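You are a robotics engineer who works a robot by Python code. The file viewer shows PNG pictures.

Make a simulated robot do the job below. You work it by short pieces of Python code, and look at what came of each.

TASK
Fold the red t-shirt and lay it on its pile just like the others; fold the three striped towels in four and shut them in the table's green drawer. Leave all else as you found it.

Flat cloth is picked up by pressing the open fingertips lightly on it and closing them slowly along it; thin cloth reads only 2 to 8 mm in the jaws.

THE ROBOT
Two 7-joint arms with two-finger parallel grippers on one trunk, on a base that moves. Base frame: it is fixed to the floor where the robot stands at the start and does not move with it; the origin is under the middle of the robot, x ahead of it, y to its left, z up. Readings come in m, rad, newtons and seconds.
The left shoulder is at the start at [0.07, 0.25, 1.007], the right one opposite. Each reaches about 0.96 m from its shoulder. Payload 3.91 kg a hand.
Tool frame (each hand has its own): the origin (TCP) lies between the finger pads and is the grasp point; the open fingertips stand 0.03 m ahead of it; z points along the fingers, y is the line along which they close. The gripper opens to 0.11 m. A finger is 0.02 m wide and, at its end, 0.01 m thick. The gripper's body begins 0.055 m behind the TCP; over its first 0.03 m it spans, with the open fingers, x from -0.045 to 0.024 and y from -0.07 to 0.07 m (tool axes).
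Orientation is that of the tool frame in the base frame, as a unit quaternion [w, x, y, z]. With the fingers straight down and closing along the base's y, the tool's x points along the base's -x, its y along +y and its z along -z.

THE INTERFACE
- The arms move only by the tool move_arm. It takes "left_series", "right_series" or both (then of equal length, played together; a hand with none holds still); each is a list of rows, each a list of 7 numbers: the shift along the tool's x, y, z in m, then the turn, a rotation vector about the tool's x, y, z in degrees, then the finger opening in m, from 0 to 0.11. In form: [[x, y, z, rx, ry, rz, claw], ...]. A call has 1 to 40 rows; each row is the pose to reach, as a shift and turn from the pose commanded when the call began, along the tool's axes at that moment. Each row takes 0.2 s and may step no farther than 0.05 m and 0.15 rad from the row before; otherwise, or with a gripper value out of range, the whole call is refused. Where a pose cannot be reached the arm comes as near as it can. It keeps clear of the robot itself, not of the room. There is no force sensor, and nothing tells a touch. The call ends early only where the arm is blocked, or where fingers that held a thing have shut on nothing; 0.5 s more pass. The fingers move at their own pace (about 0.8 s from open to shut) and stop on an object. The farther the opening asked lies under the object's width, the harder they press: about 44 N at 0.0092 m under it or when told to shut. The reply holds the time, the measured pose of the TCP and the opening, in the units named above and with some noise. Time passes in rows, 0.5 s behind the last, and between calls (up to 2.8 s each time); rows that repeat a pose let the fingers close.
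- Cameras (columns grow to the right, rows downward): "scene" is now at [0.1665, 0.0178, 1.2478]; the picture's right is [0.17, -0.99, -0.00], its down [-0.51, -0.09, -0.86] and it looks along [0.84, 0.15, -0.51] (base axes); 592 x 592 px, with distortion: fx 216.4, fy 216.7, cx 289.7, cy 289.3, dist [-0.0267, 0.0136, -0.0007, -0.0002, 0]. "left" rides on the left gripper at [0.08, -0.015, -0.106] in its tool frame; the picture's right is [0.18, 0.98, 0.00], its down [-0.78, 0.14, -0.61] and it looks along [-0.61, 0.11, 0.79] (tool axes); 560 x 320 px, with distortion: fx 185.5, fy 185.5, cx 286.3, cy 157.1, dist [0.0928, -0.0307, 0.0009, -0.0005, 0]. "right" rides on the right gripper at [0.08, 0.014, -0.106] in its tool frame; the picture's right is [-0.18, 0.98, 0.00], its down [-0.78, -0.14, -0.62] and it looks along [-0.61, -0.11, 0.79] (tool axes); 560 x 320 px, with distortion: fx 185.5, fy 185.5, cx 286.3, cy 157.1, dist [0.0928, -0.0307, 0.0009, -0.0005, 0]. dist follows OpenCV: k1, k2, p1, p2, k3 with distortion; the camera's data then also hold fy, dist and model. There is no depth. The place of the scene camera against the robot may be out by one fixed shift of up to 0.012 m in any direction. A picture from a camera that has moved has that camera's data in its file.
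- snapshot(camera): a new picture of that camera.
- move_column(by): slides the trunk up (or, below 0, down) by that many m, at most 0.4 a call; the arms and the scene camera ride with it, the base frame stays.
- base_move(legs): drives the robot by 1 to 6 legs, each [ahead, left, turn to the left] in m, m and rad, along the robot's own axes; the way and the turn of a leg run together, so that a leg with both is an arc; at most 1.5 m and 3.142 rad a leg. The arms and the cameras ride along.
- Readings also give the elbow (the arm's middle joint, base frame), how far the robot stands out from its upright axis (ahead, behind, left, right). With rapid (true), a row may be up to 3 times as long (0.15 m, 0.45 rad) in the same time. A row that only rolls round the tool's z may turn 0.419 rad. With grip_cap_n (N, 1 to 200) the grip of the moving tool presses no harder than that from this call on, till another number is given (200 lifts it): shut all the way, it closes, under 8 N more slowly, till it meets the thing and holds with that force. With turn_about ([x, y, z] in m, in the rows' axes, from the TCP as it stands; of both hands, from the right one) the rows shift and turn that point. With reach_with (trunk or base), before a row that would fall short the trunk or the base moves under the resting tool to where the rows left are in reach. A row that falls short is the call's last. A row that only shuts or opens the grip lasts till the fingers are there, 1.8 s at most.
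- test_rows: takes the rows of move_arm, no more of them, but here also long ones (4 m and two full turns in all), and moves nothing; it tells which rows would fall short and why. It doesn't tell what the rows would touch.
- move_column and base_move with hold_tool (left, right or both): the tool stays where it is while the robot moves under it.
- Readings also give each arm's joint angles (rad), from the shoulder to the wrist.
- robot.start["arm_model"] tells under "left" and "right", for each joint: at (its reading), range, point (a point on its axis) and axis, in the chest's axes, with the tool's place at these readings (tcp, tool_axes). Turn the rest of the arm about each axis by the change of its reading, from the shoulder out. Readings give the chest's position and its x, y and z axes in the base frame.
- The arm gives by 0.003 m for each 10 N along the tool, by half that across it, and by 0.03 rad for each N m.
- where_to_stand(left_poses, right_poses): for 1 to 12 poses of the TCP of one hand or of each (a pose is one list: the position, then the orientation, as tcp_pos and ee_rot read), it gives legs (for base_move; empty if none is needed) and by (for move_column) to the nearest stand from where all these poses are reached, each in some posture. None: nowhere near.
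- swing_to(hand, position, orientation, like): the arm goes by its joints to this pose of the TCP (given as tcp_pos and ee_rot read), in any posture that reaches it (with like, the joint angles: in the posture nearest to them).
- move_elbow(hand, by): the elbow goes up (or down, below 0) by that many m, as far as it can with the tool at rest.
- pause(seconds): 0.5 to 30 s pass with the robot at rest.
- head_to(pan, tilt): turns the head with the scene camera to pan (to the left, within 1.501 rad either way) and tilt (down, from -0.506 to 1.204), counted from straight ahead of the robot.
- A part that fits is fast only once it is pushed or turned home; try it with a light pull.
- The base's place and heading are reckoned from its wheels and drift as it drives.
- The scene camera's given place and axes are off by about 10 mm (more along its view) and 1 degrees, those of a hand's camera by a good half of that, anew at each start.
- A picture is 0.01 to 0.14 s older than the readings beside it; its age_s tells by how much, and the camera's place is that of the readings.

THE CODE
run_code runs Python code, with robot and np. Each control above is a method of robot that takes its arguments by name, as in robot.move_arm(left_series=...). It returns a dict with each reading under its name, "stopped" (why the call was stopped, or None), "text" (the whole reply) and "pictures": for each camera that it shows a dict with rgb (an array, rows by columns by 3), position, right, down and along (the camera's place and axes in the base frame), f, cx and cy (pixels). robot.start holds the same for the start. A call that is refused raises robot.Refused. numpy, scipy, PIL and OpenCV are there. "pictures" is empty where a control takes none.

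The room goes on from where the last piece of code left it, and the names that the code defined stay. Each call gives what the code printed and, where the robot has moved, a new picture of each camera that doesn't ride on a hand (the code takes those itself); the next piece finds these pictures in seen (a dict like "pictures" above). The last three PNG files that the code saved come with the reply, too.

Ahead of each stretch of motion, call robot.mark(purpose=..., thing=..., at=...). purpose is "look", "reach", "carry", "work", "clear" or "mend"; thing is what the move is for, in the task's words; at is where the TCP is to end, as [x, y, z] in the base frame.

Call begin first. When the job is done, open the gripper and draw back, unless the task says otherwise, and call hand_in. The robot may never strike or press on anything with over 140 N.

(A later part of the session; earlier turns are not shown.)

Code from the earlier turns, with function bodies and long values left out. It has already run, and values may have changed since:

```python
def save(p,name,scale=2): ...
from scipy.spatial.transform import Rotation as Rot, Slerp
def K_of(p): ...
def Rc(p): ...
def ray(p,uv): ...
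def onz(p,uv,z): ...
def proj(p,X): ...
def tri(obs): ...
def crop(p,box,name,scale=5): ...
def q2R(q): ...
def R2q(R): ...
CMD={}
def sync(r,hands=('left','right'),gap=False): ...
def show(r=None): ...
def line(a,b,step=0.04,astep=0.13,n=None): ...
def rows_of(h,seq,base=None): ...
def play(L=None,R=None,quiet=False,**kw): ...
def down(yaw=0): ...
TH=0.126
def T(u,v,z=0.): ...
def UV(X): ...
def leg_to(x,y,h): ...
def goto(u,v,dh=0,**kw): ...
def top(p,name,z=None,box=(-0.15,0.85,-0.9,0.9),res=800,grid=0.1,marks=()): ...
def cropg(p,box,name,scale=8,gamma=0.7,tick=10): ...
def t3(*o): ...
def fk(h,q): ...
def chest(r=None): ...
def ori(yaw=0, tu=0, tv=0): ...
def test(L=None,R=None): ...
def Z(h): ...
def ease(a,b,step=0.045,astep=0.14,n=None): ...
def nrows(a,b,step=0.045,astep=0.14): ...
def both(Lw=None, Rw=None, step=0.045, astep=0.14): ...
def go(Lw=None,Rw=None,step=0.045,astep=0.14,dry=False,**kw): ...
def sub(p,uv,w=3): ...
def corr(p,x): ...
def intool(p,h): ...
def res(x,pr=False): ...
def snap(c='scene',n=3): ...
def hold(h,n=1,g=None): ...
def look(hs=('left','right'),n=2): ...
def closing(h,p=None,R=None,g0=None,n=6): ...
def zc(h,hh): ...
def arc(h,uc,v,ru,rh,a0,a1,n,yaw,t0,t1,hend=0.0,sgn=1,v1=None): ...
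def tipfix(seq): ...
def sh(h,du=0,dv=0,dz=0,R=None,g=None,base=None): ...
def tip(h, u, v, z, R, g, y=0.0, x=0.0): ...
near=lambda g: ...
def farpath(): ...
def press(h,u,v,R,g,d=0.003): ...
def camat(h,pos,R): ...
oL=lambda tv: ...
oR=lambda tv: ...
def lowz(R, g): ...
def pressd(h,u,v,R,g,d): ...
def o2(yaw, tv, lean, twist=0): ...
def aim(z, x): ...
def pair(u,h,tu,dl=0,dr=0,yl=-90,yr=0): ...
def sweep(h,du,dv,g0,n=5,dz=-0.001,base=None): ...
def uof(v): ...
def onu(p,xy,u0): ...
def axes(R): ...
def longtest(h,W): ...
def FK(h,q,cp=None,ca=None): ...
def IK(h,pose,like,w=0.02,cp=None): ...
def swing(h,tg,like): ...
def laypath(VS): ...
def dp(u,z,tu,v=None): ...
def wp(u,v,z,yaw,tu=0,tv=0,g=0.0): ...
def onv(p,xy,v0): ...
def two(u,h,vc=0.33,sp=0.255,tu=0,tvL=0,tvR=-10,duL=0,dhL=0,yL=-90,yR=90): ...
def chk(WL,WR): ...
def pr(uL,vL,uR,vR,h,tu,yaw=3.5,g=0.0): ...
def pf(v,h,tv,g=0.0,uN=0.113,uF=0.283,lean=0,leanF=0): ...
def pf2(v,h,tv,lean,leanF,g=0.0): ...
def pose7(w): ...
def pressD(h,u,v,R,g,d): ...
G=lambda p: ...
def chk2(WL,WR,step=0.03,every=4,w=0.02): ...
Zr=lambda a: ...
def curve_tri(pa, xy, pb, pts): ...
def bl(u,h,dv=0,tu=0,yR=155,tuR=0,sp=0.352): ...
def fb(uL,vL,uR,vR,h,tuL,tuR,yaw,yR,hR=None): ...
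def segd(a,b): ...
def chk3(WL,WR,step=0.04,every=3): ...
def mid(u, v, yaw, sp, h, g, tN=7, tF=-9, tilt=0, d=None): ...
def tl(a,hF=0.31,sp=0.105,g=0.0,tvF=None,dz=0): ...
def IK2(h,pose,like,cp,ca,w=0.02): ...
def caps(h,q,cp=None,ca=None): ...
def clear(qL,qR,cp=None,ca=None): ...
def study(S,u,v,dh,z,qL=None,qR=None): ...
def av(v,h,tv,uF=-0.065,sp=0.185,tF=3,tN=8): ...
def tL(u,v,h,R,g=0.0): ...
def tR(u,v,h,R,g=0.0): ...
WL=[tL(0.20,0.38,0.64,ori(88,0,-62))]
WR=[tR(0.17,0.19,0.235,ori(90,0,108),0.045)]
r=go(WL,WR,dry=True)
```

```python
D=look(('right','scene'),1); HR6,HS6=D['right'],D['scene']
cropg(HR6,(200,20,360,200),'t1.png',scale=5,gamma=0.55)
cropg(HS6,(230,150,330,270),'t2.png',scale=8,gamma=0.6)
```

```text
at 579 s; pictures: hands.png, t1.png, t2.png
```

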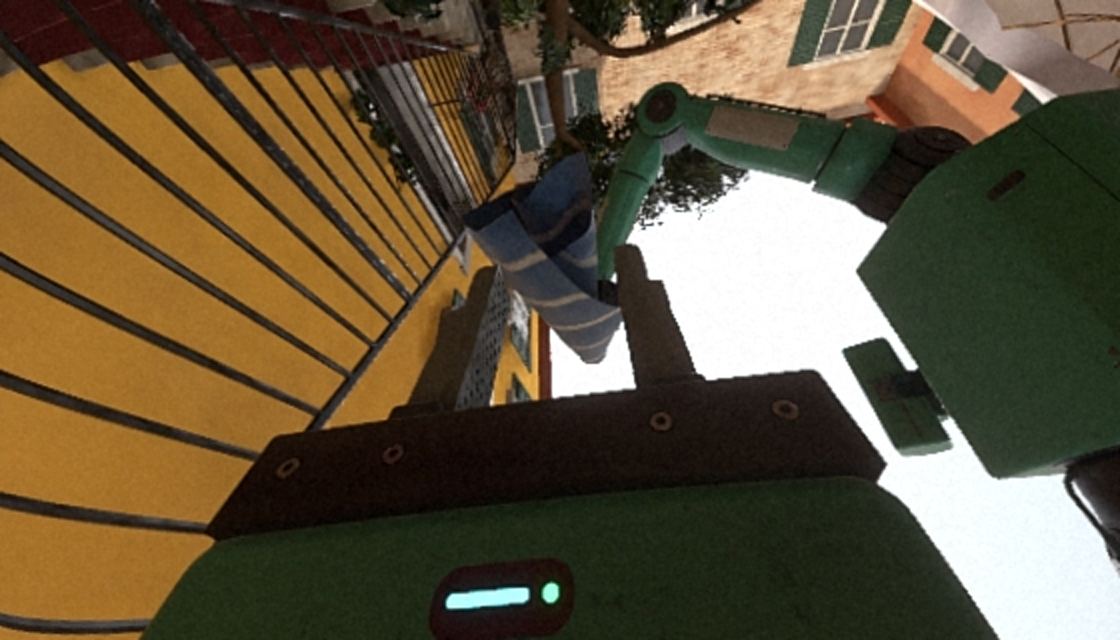

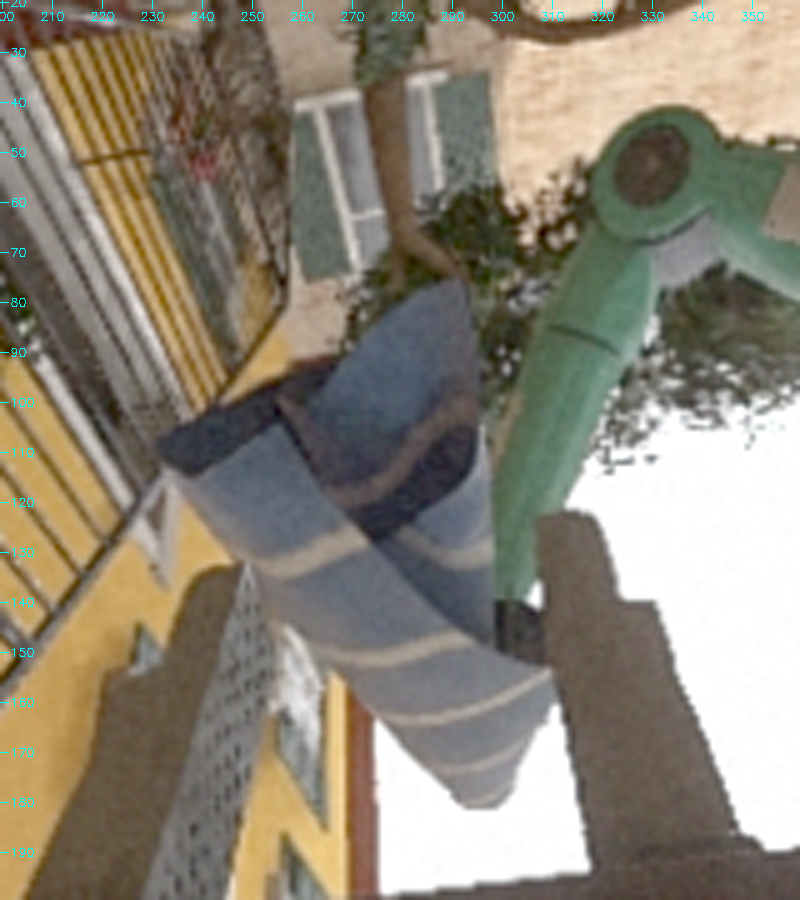

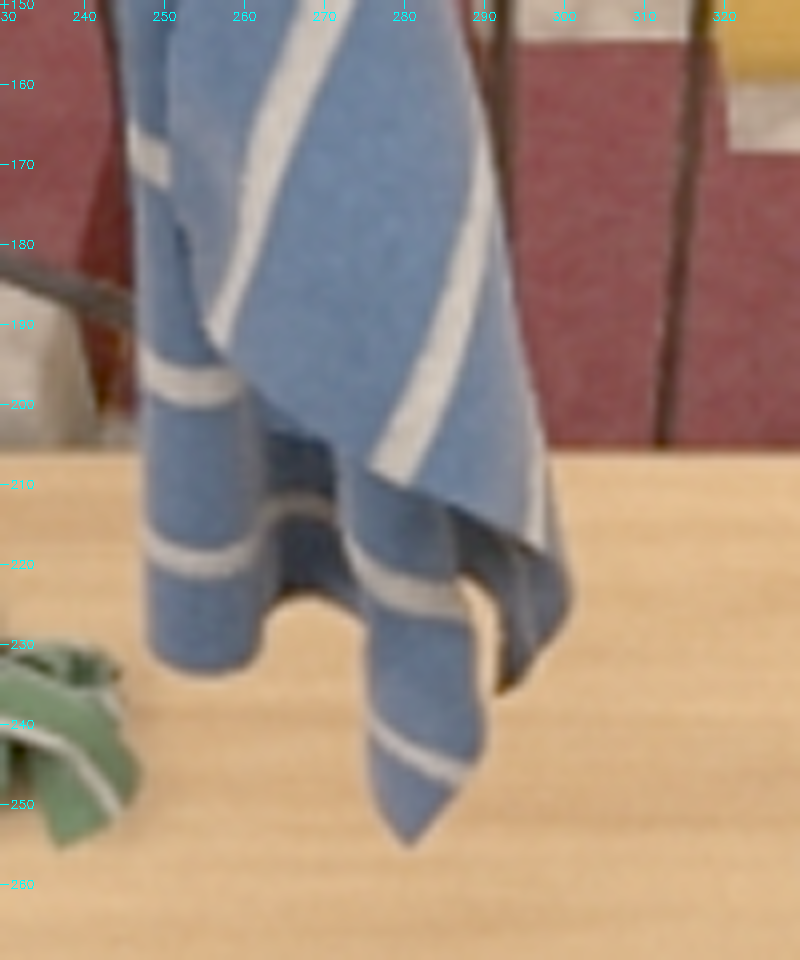

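```python
t3((HR6,(291,76)),(HS6,(280.5,255)))
t3((HR6,(294,100)),(HS6,(288,246.5)))
t3((HR6,(295,108)),(HS6,(290,242)))
t3((HR6,(277,83)),(HS6,(276,247)))
t3((HR6,(231,108)),(HS6,(291.5,236)))
t3((HR6,(238,114)),(HS6,(301,224)))
for xy in [(276,247),(275.3,240),(275,232)]:
    X=ray(HS6,[xy])[0]; o=np.array(HS6['position'])
    print(xy,[(UV(o+X*t).round(3).tolist(),proj(HR6,o+X*t)[0].round(0).tolist()) for t in np.arange(0.62,0.72,0.02)])
```

```text
[0.1535 0.3539 1.1101] [array([-0.4,  0.6]), array([-0.1,  0.3])]
[0.1552 0.3331 1.1401] [array([-1. ,  1.7]), array([-0.5,  1. ])]
[0.1563 0.3285 1.1543] [array([-1.3,  2.6]), array([-0.9,  1.5])]
[0.1761 0.3656 1.1227] [array([ 0.5, -1. ]), array([ 0.2, -0.5])]
[0.2412 0.3152 1.1094] [array([ 1.9, -5.5]), array([ 1.8, -2.1])]
[0.2449 0.3003 1.1329] [array([-2.2,  7.7]), array([-2.7,  3.1])]
(276, 247) [([0.164, 0.365, 1.133], [286.0, 86.0]), ([0.178, 0.367, 1.119], [276.0, 80.0]), ([0.192, 0.368, 1.104], [265.0, 72.0]), ([0.205, 0.369, 1.09], [254.0, 64.0]), ([0.219, 0.37, 1.075], [242.0, 56.0])]
(275.3, 240) [([0.178, 0.367, 1.147], [279.0, 94.0]), ([0.192, 0.368, 1.133], [269.0, 88.0]), ([0.206, 0.369, 1.119], [259.0, 82.0]), ([0.22, 0.371, 1.105], [248.0, 75.0]), ([0.235, 0.372, 1.091], [236.0, 67.0])]
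(275, 232) [([0.193, 0.367, 1.162], [273.0, 103.0]), ([0.207, 0.368, 1.149], [263.0, 97.0]), ([0.222, 0.37, 1.135], [253.0, 92.0]), ([0.237, 0.371, 1.122], [242.0, 86.0]), ([0.251, 0.372, 1.108], [230.0, 79.0])]
at 579 s; pictures: none, as the robot has not moved
```

```python
def frame(z,y):
    # tool orientation from table-frame directions of the fingers (z) and the closing line (y)
    z=np.array(z,float); z/=np.linalg.norm(z); y=np.array(y,float); y-=z*(y@z); y/=np.linalg.norm(y)
    return Rot.from_euler('z',TH)*Rot.from_matrix(np.c_[np.cross(y,z),y,z])
es=np.array([0.05,-0.57,0.82]); el=np.array([0.77,0.42,0.45]); zt=el+0.3*es; zt/=np.linalg.norm(zt)
RB=frame(zt,[-0.65,0.62,0.35]); print(zt,(Rot.from_euler('z',-TH)*RB).as_matrix().round(2))
X=np.array([0.1715,0.3525,1.135])
W=[tip('right',*(X-0.075*zt+[0,-0.03,-0.005]),Rot.from_rotvec((RB*CMD['right'][1].inv()).as_rotvec()*0.8)*CMD['right'][1],0.04),tip('right',*(X-0.05*zt),RB,0.036)]
W2=[tip('right',*X,RB,0.034)]
chk3(None,W+W2); go(None,W+W2,dry=True)
```

```text
[0.728  0.2309 0.6455] [[ 0.33 -0.6   0.73]
 [ 0.7   0.67  0.23]
 [-0.63  0.44  0.65]]
2 [ 1.44  0.67 -0.89  1.66  2.09 -1.24  2.56] 0 [ 0.1   0.32 -0.35  1.5   2.57 -1.05 -1.9 ] 0.0 (0.36, 'up', 'up')
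5 [ 1.44  0.67 -0.89  1.66  2.09 -1.24  2.56] 0 [-0.11  0.02 -0.27  1.62  2.61 -0.86 -2.12] 0.0 (0.36, 'up', 'up')
8 [ 1.44  0.67 -0.89  1.66  2.09 -1.24  2.56] 0 [-0.2  -0.34 -0.22  1.6   2.65 -0.81 -2.37] 0.0 (0.33, 'up', 'up')
10 [ 1.44  0.67 -0.89  1.66  2.09 -1.24  2.56] 0 [-0.11 -0.36 -0.22  1.59  2.63 -0.72 -2.36] 0.0 (0.293, 'fing', 'fing')
worst (0.293, 'fing', 'fing')
right hand would fall short: row 9, 10, 11 (row 9: the arm would meet the robot's body; short by 0.025 m and 0.122 rad; another posture of the arm reaches the last pose; with reach_with the robot looks for a place from which the rows are in reach)
at 579 s; pictures: scene
```

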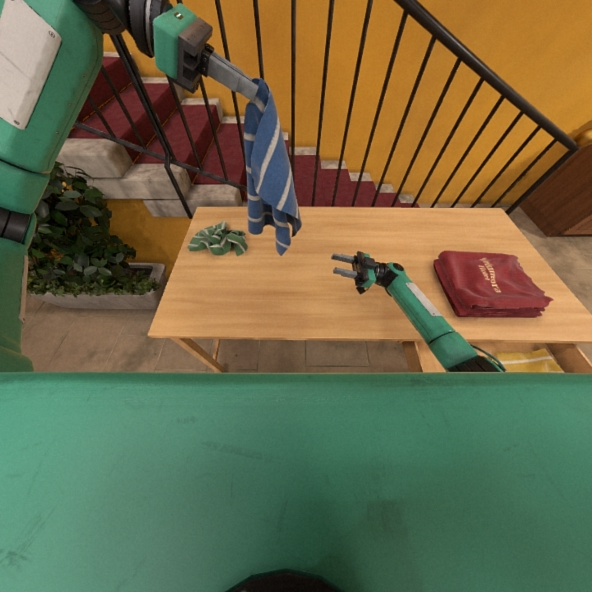

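```python
a=14; P0=np.array([0.20,0.38,0]); P1=np.array([0.23,0.26,0.0])
mv=lambda X:P1+Zr(a).apply(np.array(X)-P0)
X1=mv(X); zt1=Zr(a).apply(zt); RB1=Zr(a)*RB
WL=[tL(P1[0],P1[1],0.64,Zr(a)*ori(88,0,-62))]
WR=[tip('right',*(X1-0.085*zt1+[0,0,-0.005]),RB1,0.036)]
chk3(WL+WL,WR+[tip('right',*X1,RB1,0.034)]); r=go(WL+WL,WR+[tip('right',*X1,RB1,0.034)],dry=True)
if 'every' in r['text']:
    robot.mark(purpose='mend',thing='blue striped towel',at=[float(x) for x in WR[-1][0]])
    go(WL,WR,step=0.02,astep=0.12)
print(X1,mv([0.1535,0.3539,1.1101]))
```

```text
2 [ 1.48  0.59 -0.97  1.66  1.95 -1.12  2.71] 0.0 [ 0.13  0.36 -0.32  1.42  2.64 -1.14 -1.84] 0.0 (0.36, 'up', 'up')
5 [ 1.53  0.51 -1.04  1.65  1.8  -1.02  2.89] 0.0 [-0.06  0.15 -0.19  1.55  2.76 -0.93 -1.95] 0.0 (0.36, 'up', 'up')
8 [ 1.54  0.48 -1.07  1.65  1.74 -0.99  2.95] 0.0 [-0.02  0.04 -0.18  1.61  2.76 -0.77 -1.98] 0.0 (0.315, 'fing', 'fing')
9 [ 1.54  0.48 -1.07  1.65  1.74 -0.99  2.95] 0.0 [ 0.03  0.03 -0.2   1.62  2.75 -0.71 -1.97] 0.0 (0.292, 'fing', 'fing')
worst (0.292, 'fing', 'fing')
every row is in reach
left [0.9134 0.5062 1.4747] cmd [0.9142 0.5065 1.4751] gap 0.0029 roterr 0.4 elbow [0.6719, 0.9361, 1.392] q [1.55, 0.48, -1.07, 1.658, 1.747, -0.993, 2.955]
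right [0.838  0.3915 1.0587] cmd [0.8388 0.3908 1.0588] gap 0.0371 roterr 0.4 elbow [0.3581, 0.2699, 0.993] q [-0.12, -0.115, 0.042, 1.599, 2.48, -0.981, -1.784]
t 581.9 base [0.2919, 0.4698, 0.117] chest [0.2962, 0.4695, 1.3896] stopped None
[0.209  0.2264 1.135 ] [0.1912 0.2234 1.1101]
at 582 s; pictures: scene
```

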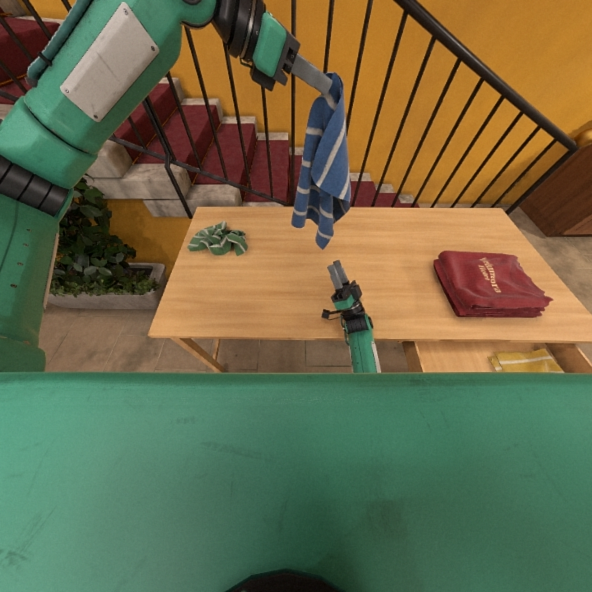

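```python
D=look(('right','scene'),1); HR6,HS6=D['right'],D['scene']
cropg(HR6,(200,20,360,200),'t1.png',scale=5,gamma=0.55)
cropg(HS6,(280,170,380,290),'t2.png',scale=8,gamma=0.6)
Xt=mv([0.1535,0.3539,1.1101]); print(proj(HR6,T(*Xt)),proj(HS6,T(*Xt)))
```

```text
[[278.5032 101.1337]] [[324.584  245.1221]]
at 584 s; pictures: hands.png, t1.png, t2.png
```

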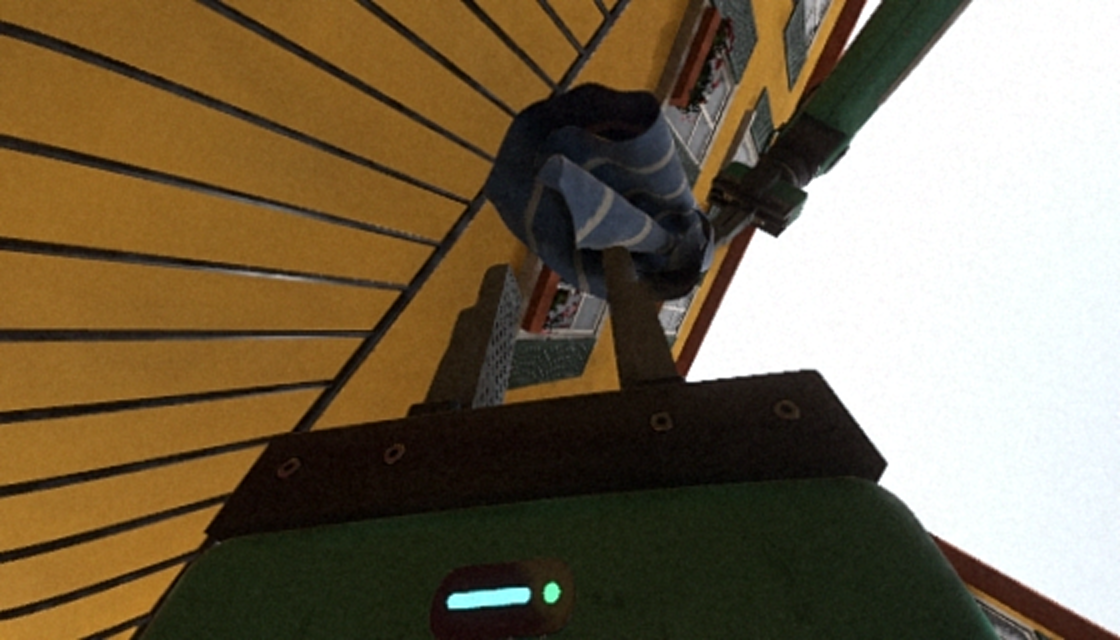

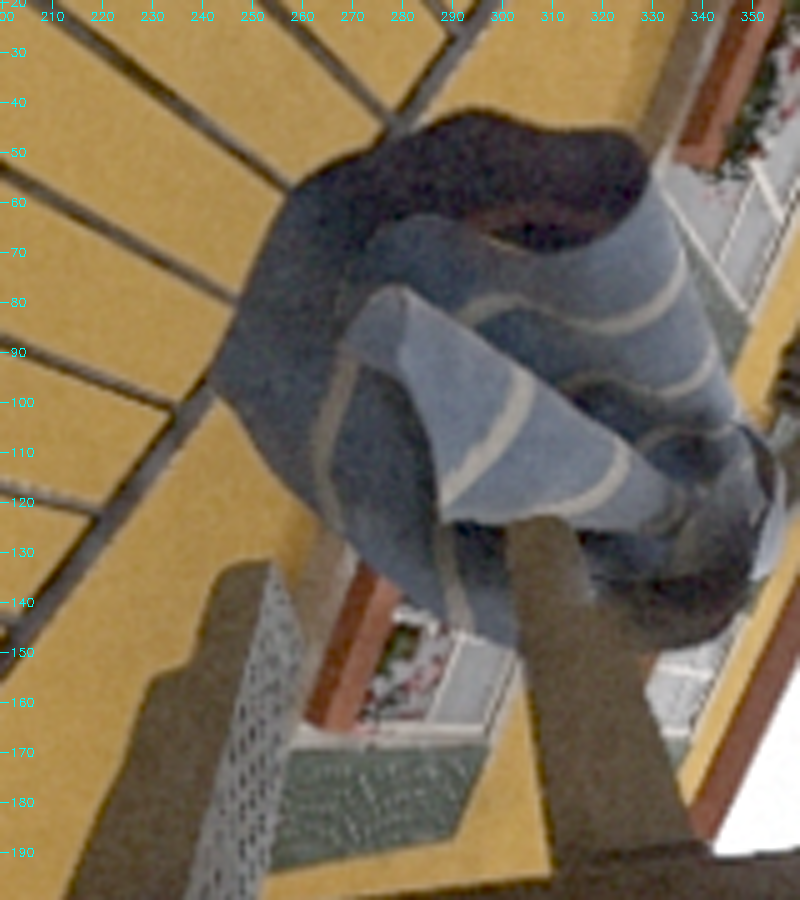

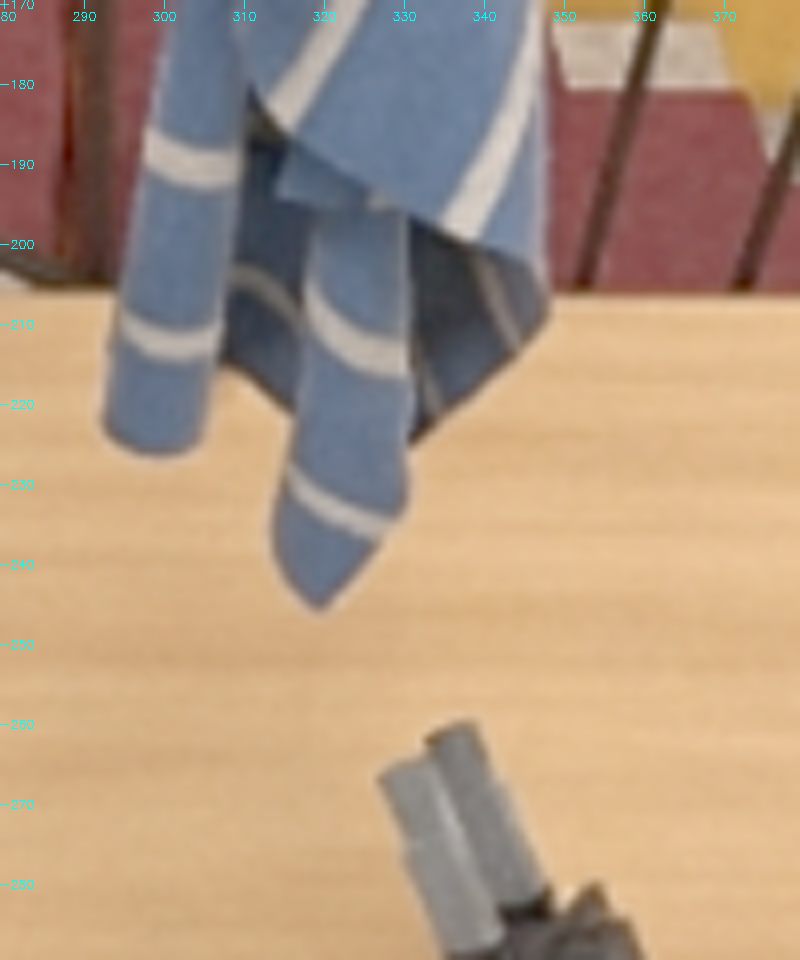

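```python
D=look(('right','scene'),1); HR7,HS7=D['right'],D['scene']
cropg(HR7,(230,50,340,150),'t1.png',scale=8,gamma=0.5)
cropg(HS7,(290,200,360,290),'t2.png',scale=10,gamma=0.6)
t3((HR6,(279,90)),(HS6,(319.5,245.5)))
```

```text
[0.1932 0.2358 1.1068] [array([ 0.5, -2.2]), array([ 0.7, -0.1])]
at 586 s; pictures: hands.png, t1.png, t2.png
```

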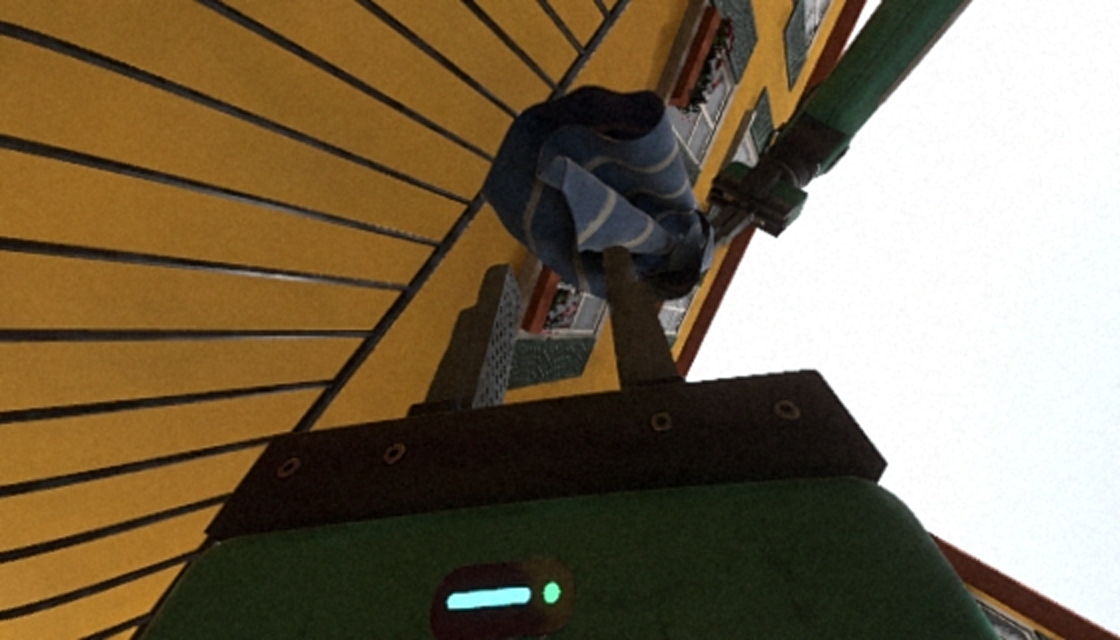

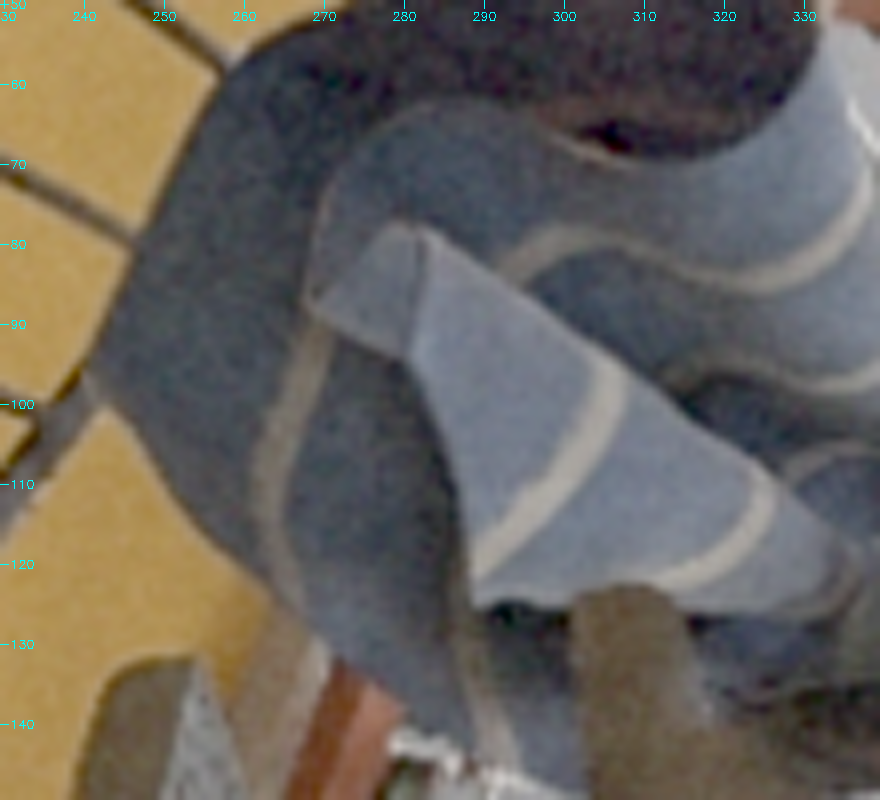

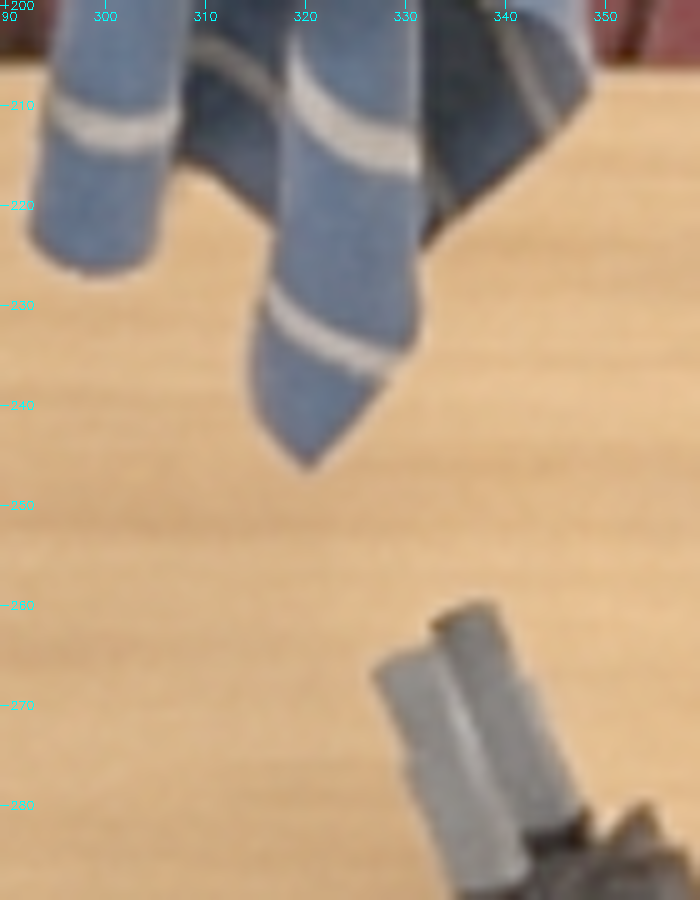

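```python
t3((HR7,(280.5,94)),(HS7,(320.3,246.3))); t3((HR7,(288.5,121)),(HS7,(328.5,236)))
X2=X1+[0.001,0.009,-0.003]
W=[tip('right',*(X2-0.04*zt1),RB1,0.036),tip('right',*X2,RB1,0.034)]
r=go(None,W,dry=True)
if 'every' in r['text']:
    robot.mark(purpose='mend',thing='blue striped towel',at=[float(x) for x in W[-1][0]])
    _,R=both(None,W,step=[0.025,0.015]); R+=closing('right',W[-1][0],RB1,0.034,3)
    play(None,R)
    D=look(('right','scene'),1)
    cropg(D['scene'],(290,200,360,290),'t2.png',scale=10,gamma=0.6)
```

```text
[0.1899 0.2332 1.107 ] [array([ 0.6, -2.8]), array([ 0.9, -0.1])]
[0.1937 0.2121 1.1437] [array([ 0.6, -3.5]), array([1.5, 0.1])]
every row is in reach
left [0.9132 0.5063 1.4748] cmd [0.9142 0.5065 1.4751] gap 0.0029 roterr 0.3 elbow [0.6719, 0.9361, 1.392] q [1.552, 0.48, -1.07, 1.658, 1.747, -0.993, 2.955]
right [0.8875 0.441  1.1157] cmd [0.8892 0.4406 1.1156] gap 0.0022 roterr 0.1 elbow [0.4051, 0.2941, 0.9951] q [0.005, -0.159, -0.026, 1.614, 2.414, -0.817, -1.752]
t 594.1 base [0.2919, 0.4698, 0.117] chest [0.2964, 0.4697, 1.3896] stopped None
at 594 s; pictures: scene, hands.png, t2.png
```

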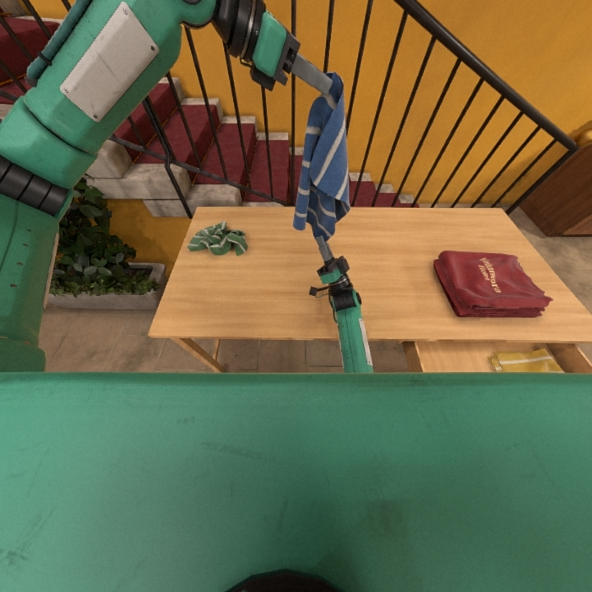

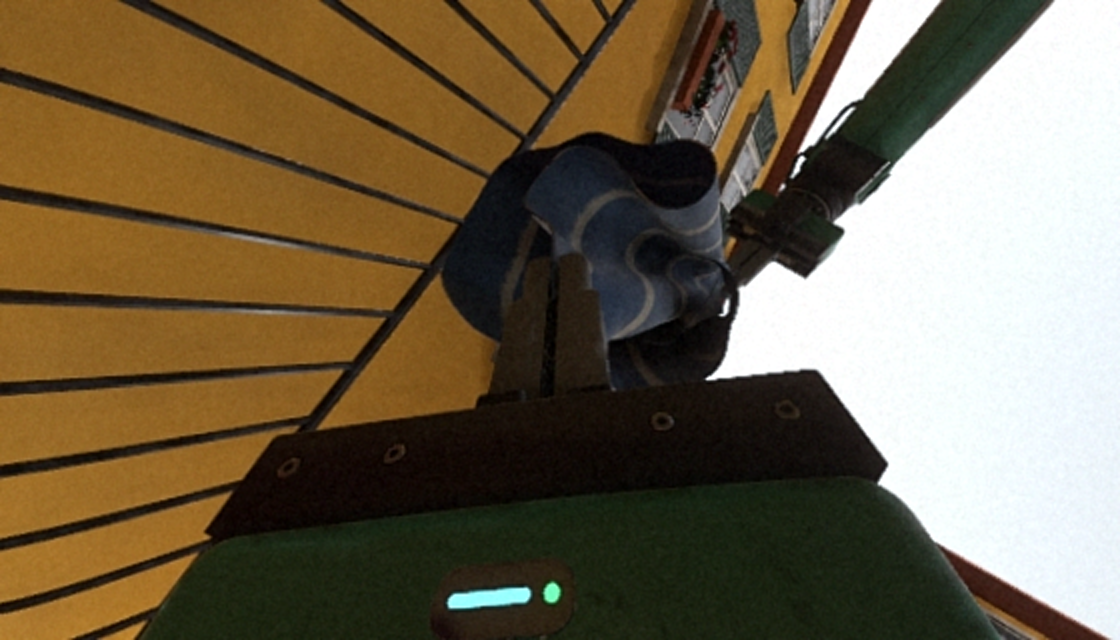

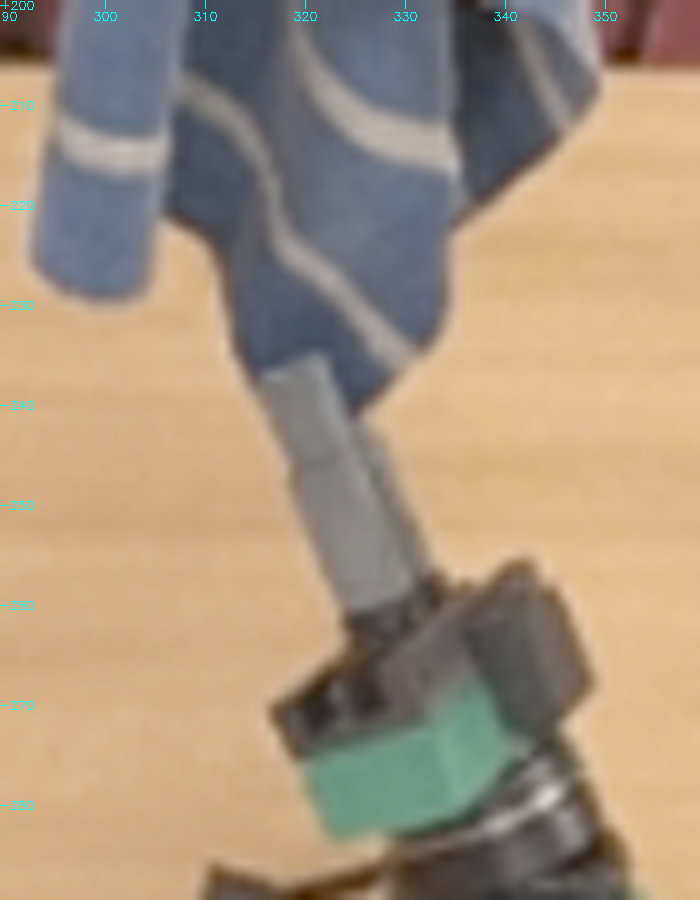

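```python
WR=[tR(0.20,0.17,0.36,Zr(-25)*ori(90,0,100)),tR(0.19,0.13,0.46,Zr(-10)*ori(90,0,62)),tR(0.18,0.13,0.56,ori(85,15,22)),tR(0.18,0.13,0.56,ori(85,15,22))]
WL=[tL(0.22,0.36,0.58,ori(90,0,-58)),tL(0.20,0.43,0.48,ori(80,0,-55)),tL(0.19,0.35,0.35,ori(75,0,-60)),tL(0.19,0.355,0.35,ori(75,0,-60),0.035)]
def rollz(R,a): return R*Rot.from_euler('z',a,degrees=True)
Rv=ori(-90,0,-68)
WL2=[tL(0.19,0.42,0.32,rollz(Rv,-110),0.04),tL(0.185,0.44,0.28,rollz(Rv,-55),0.045),tL(0.18,0.43,0.24,Rv,0.045)]
print(np.degrees((WL[-1][1].inv()*WL2[0][1]).as_rotvec()))
chk3(WL+WL2,WR,every=5); r=go(WL+WL2,WR,dry=True)
```

```text
[ 5.6177  6.1306 54.9078]
4 [ 1.42  0.6  -0.99  1.63  1.98 -1.18  2.6 ] 0.0 [ 0.16  0.42 -0.18  1.78  2.15 -0.79 -1.39] 0.0 (0.254, 'fing', 'fing')
9 [ 1.27  0.74 -0.96  1.71  2.   -1.22  2.34] 0.0 [ 0.56  0.82 -0.38  1.86  1.94 -1.04 -0.87] 0.0 (0.244, 'fing', 'fing')
14 [ 1.09  0.75 -1.    1.76  1.92 -1.08  2.14] 0.0 [ 1.09  0.85 -0.62  1.87  1.72 -1.5  -0.54] 0.0 (0.244, 'fing', 'fing')
19 [ 0.94  0.71 -1.    1.74  1.88 -0.97  1.86] 0.0 [ 1.37  0.76 -0.76  1.86  1.59 -1.79 -0.45] 0.0 (0.286, 'fing', 'fing')
24 [ 0.76  0.74 -0.83  1.7   1.98 -1.03  0.98] 0.0 [ 1.37  0.76 -0.76  1.86  1.59 -1.79 -0.45] 0.0 (0.335, 'fing', 'fing')
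29 [ 0.65  0.72 -0.72  1.66  1.97 -1.1   0.22] 0.0 [ 1.37  0.76 -0.76  1.86  1.59 -1.79 -0.45] 0.0 (0.36, 'up', 'up')
34 [ 0.57  0.68 -0.64  1.63  1.92 -1.14 -0.51] 0.0 [ 1.37  0.76 -0.76  1.86  1.59 -1.79 -0.45] 0.0 (0.36, 'up', 'up')
39 [ 0.51  0.62 -0.6   1.6   1.86 -1.17 -1.23] 0.0 [ 1.37  0.76 -0.76  1.86  1.59 -1.79 -0.45] 0.0 (0.36, 'up', 'up')
worst (0.239, 'fing', 'fing')
left hand would fall short: row 20 (row 20: joint 5, 7 at its end (1 is at the shoulder); short by 0.002 m and 1.518 rad; another posture of the arm reaches the last pose; with reach_with the robot looks for a place from which the rows are in reach)
at 594 s; pictures: scene
```

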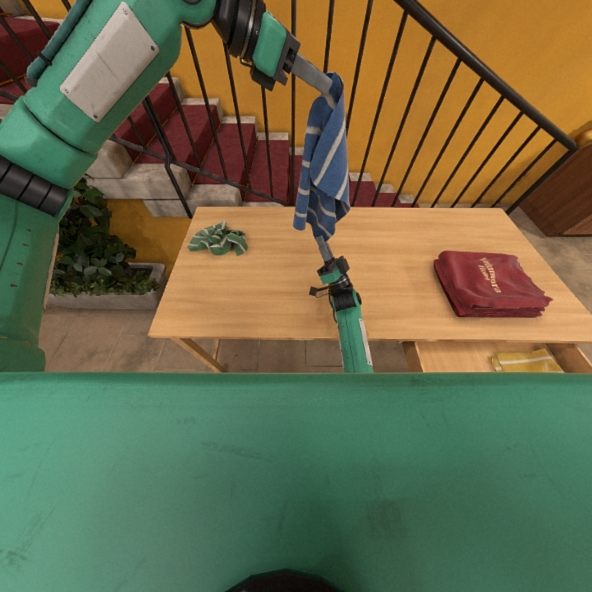

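```python
r=go(WL,WR,dry=True)
if 'every' in r['text']:
    robot.mark(purpose='mend',thing='blue striped towel',at=[float(x) for x in WR[-1][0]])
    L,R=both(WL,WR,0.04); L+=[L[-1]]*2; R+=[R[-1]]*2
    play(L,R,quiet=True)
    r=go(WL2,None,dry=True)
    if 'every' in r['text']:
        go(WL2,None,astep=0.148)
    D=look(('left','right','scene'),1)
    cropg(D['scene'],(290,130,430,320),'t2.png',scale=6,gamma=0.6)
```

```text
every row is in reach
every row is in reach
left [0.8481 0.6716 1.0726] cmd [0.8493 0.6718 1.0722] gap 0.0439 roterr 0.2 elbow [0.475, 0.97, 1.1079] q [0.496, 0.627, -0.586, 1.616, 1.852, -1.169, -1.229]
right [0.8825 0.3351 1.4107] cmd [0.8844 0.3346 1.4108] gap 0.0022 roterr 0.4 elbow [0.715, -0.0031, 1.351] q [1.389, 0.771, -0.777, 1.881, 1.597, -1.777, -0.436]
t 604.3 base [0.2919, 0.4698, 0.117] chest [0.2967, 0.469, 1.39] stopped None
at 605 s; pictures: scene, hands.png, t2.png
```

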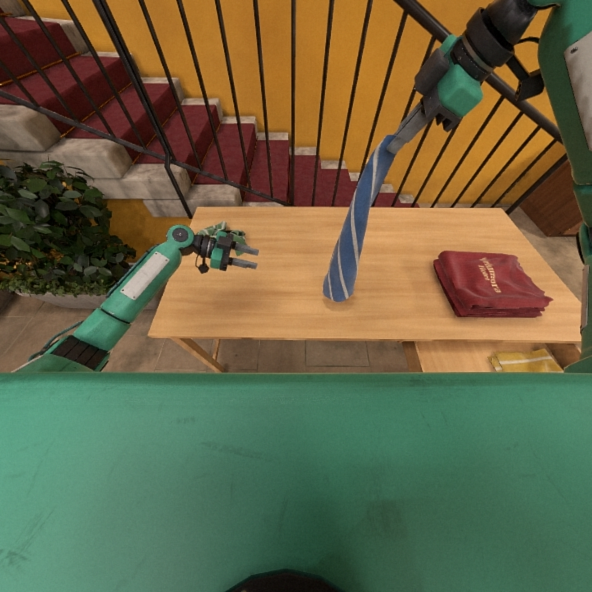

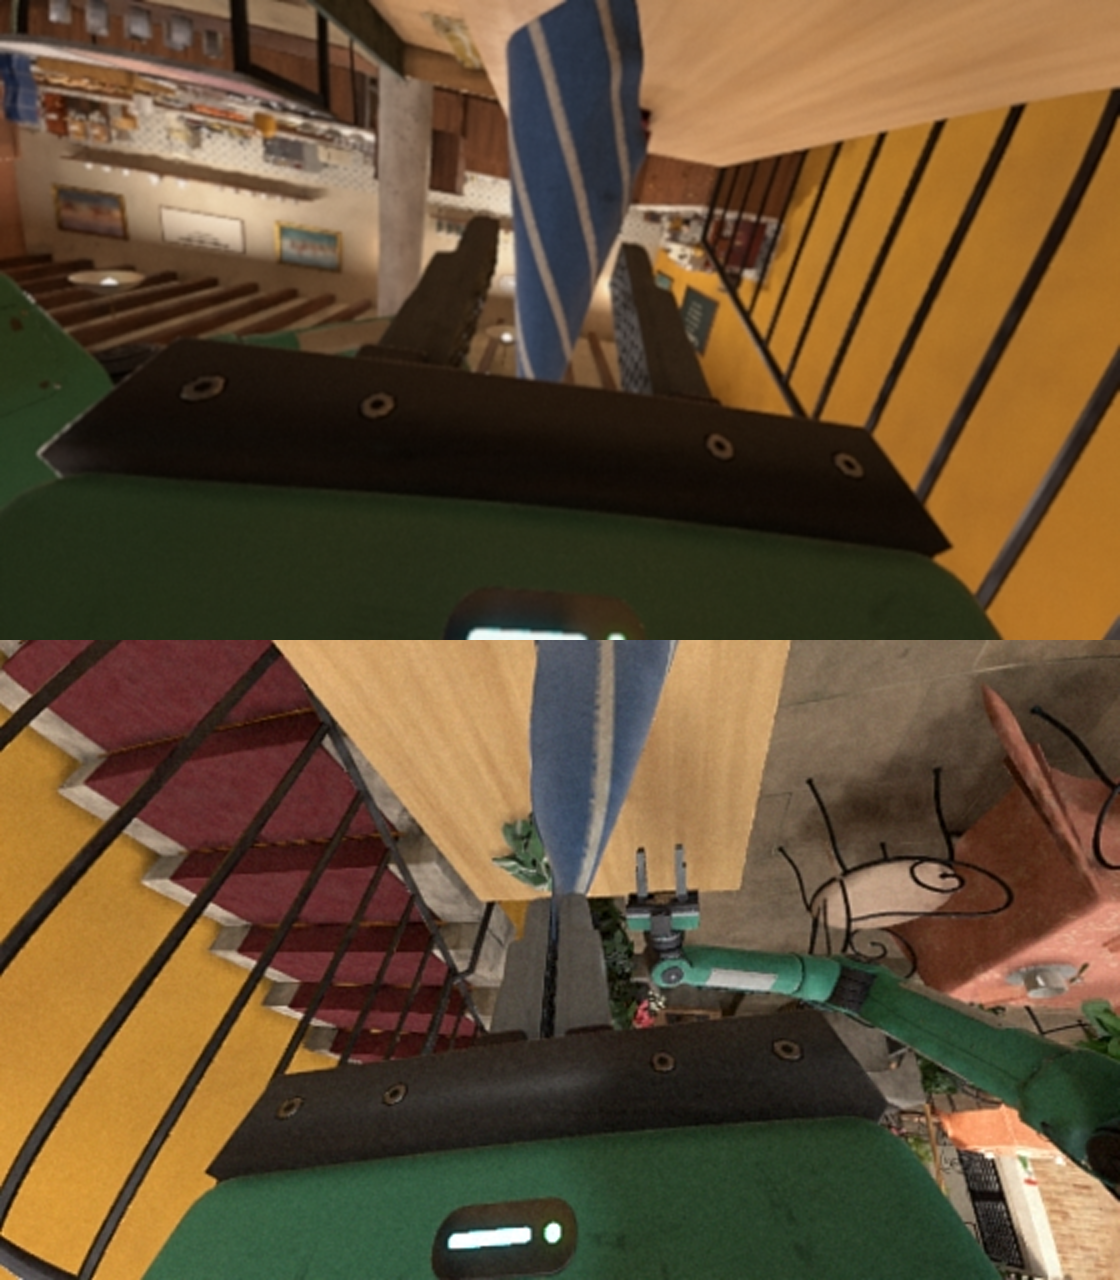

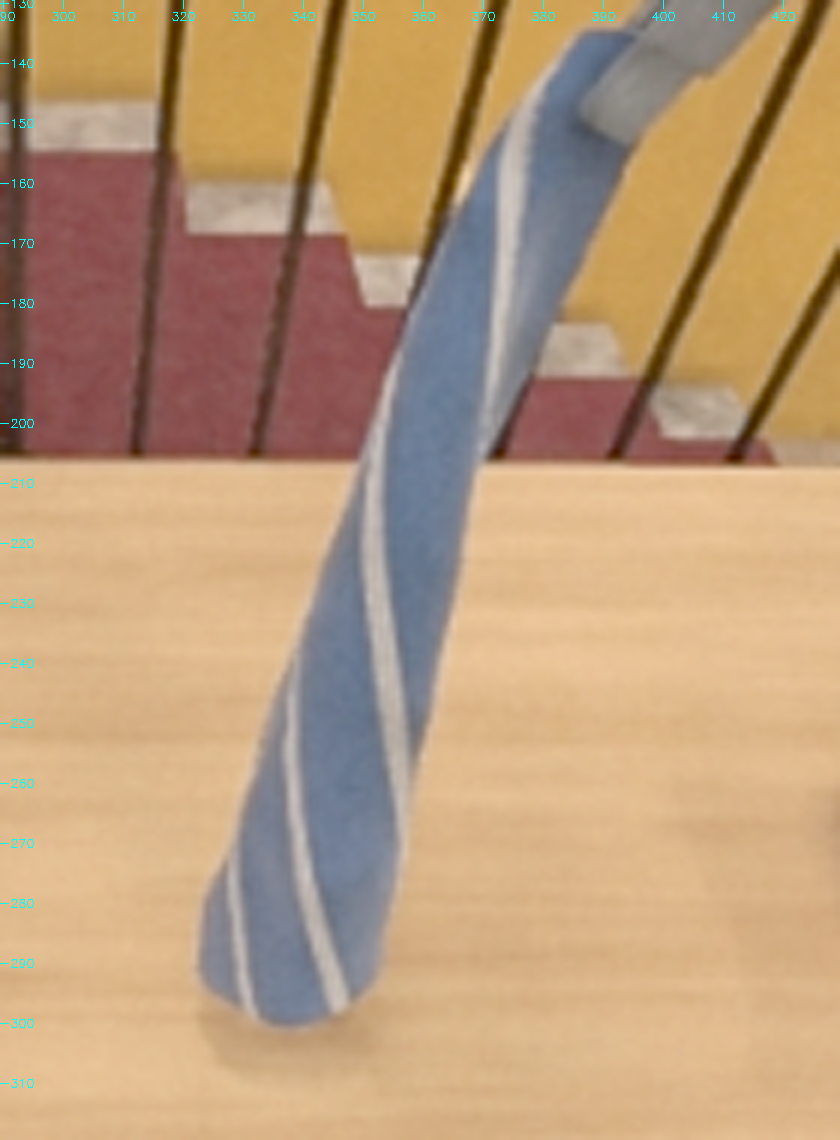

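```python
WR=[tR(0.18,0.13,0.56,ori(125,10,20)),tR(0.17,0.13,0.56,ori(165,5,20))]
chk3(None,WR); r=go(None,WR,dry=True)
if 'every' in r['text']:
    robot.mark(purpose='mend',thing='blue striped towel',at=[float(x) for x in WR[-1][0]])
    go(None,WR,astep=0.12)
```

```text
2 [ 0.5   0.63 -0.59  1.62  1.85 -1.17 -1.23] 0 [ 1.4   0.75 -0.79  1.82  1.62 -1.82 -0.87] 0.0 (0.36, 'up', 'up')
5 [ 0.5   0.63 -0.59  1.62  1.85 -1.17 -1.23] 0 [ 1.41  0.72 -0.79  1.79  1.65 -1.87 -1.28] 0.0 (0.36, 'up', 'up')
8 [ 0.5   0.63 -0.59  1.62  1.85 -1.17 -1.23] 0 [ 1.41  0.71 -0.78  1.77  1.68 -1.9  -1.68] 0.0 (0.36, 'up', 'up')
9 [ 0.5   0.63 -0.59  1.62  1.85 -1.17 -1.23] 0 [ 1.41  0.7  -0.78  1.76  1.69 -1.92 -1.82] 0.0 (0.36, 'up', 'up')
worst (0.36, 'up', 'up')
every row is in reach
left [0.8482 0.6713 1.0724] cmd [0.8493 0.6718 1.0722] gap 0.0439 roterr 0.2 elbow [0.476, 0.972, 1.109] q [0.504, 0.635, -0.6, 1.62, 1.861, -1.161, -1.227]
right [0.8779 0.3356 1.4115] cmd [0.8794 0.3348 1.4121] gap 0.0021 roterr 0.3 elbow [0.717, -0.0041, 1.388] q [1.529, 0.78, -0.956, 1.784, 1.778, -1.801, -1.826]
t 611.0 base [0.2919, 0.4698, 0.117] chest [0.2969, 0.469, 1.3888] stopped None
at 611 s; pictures: scene
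```

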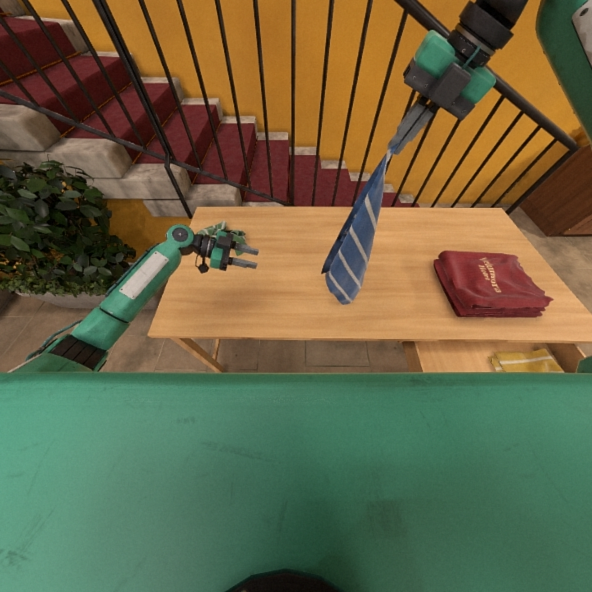

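```python
D=look(('left','right','scene'),1); HL8,HS8=D['left'],D['scene']
cropg(HL8,(200,0,360,200),'t1.png',scale=5,gamma=0.55)
cropg(HS8,(290,130,430,320),'t2.png',scale=6,gamma=0.6)
```

```text
at 613 s; pictures: hands.png, t1.png, t2.png
```

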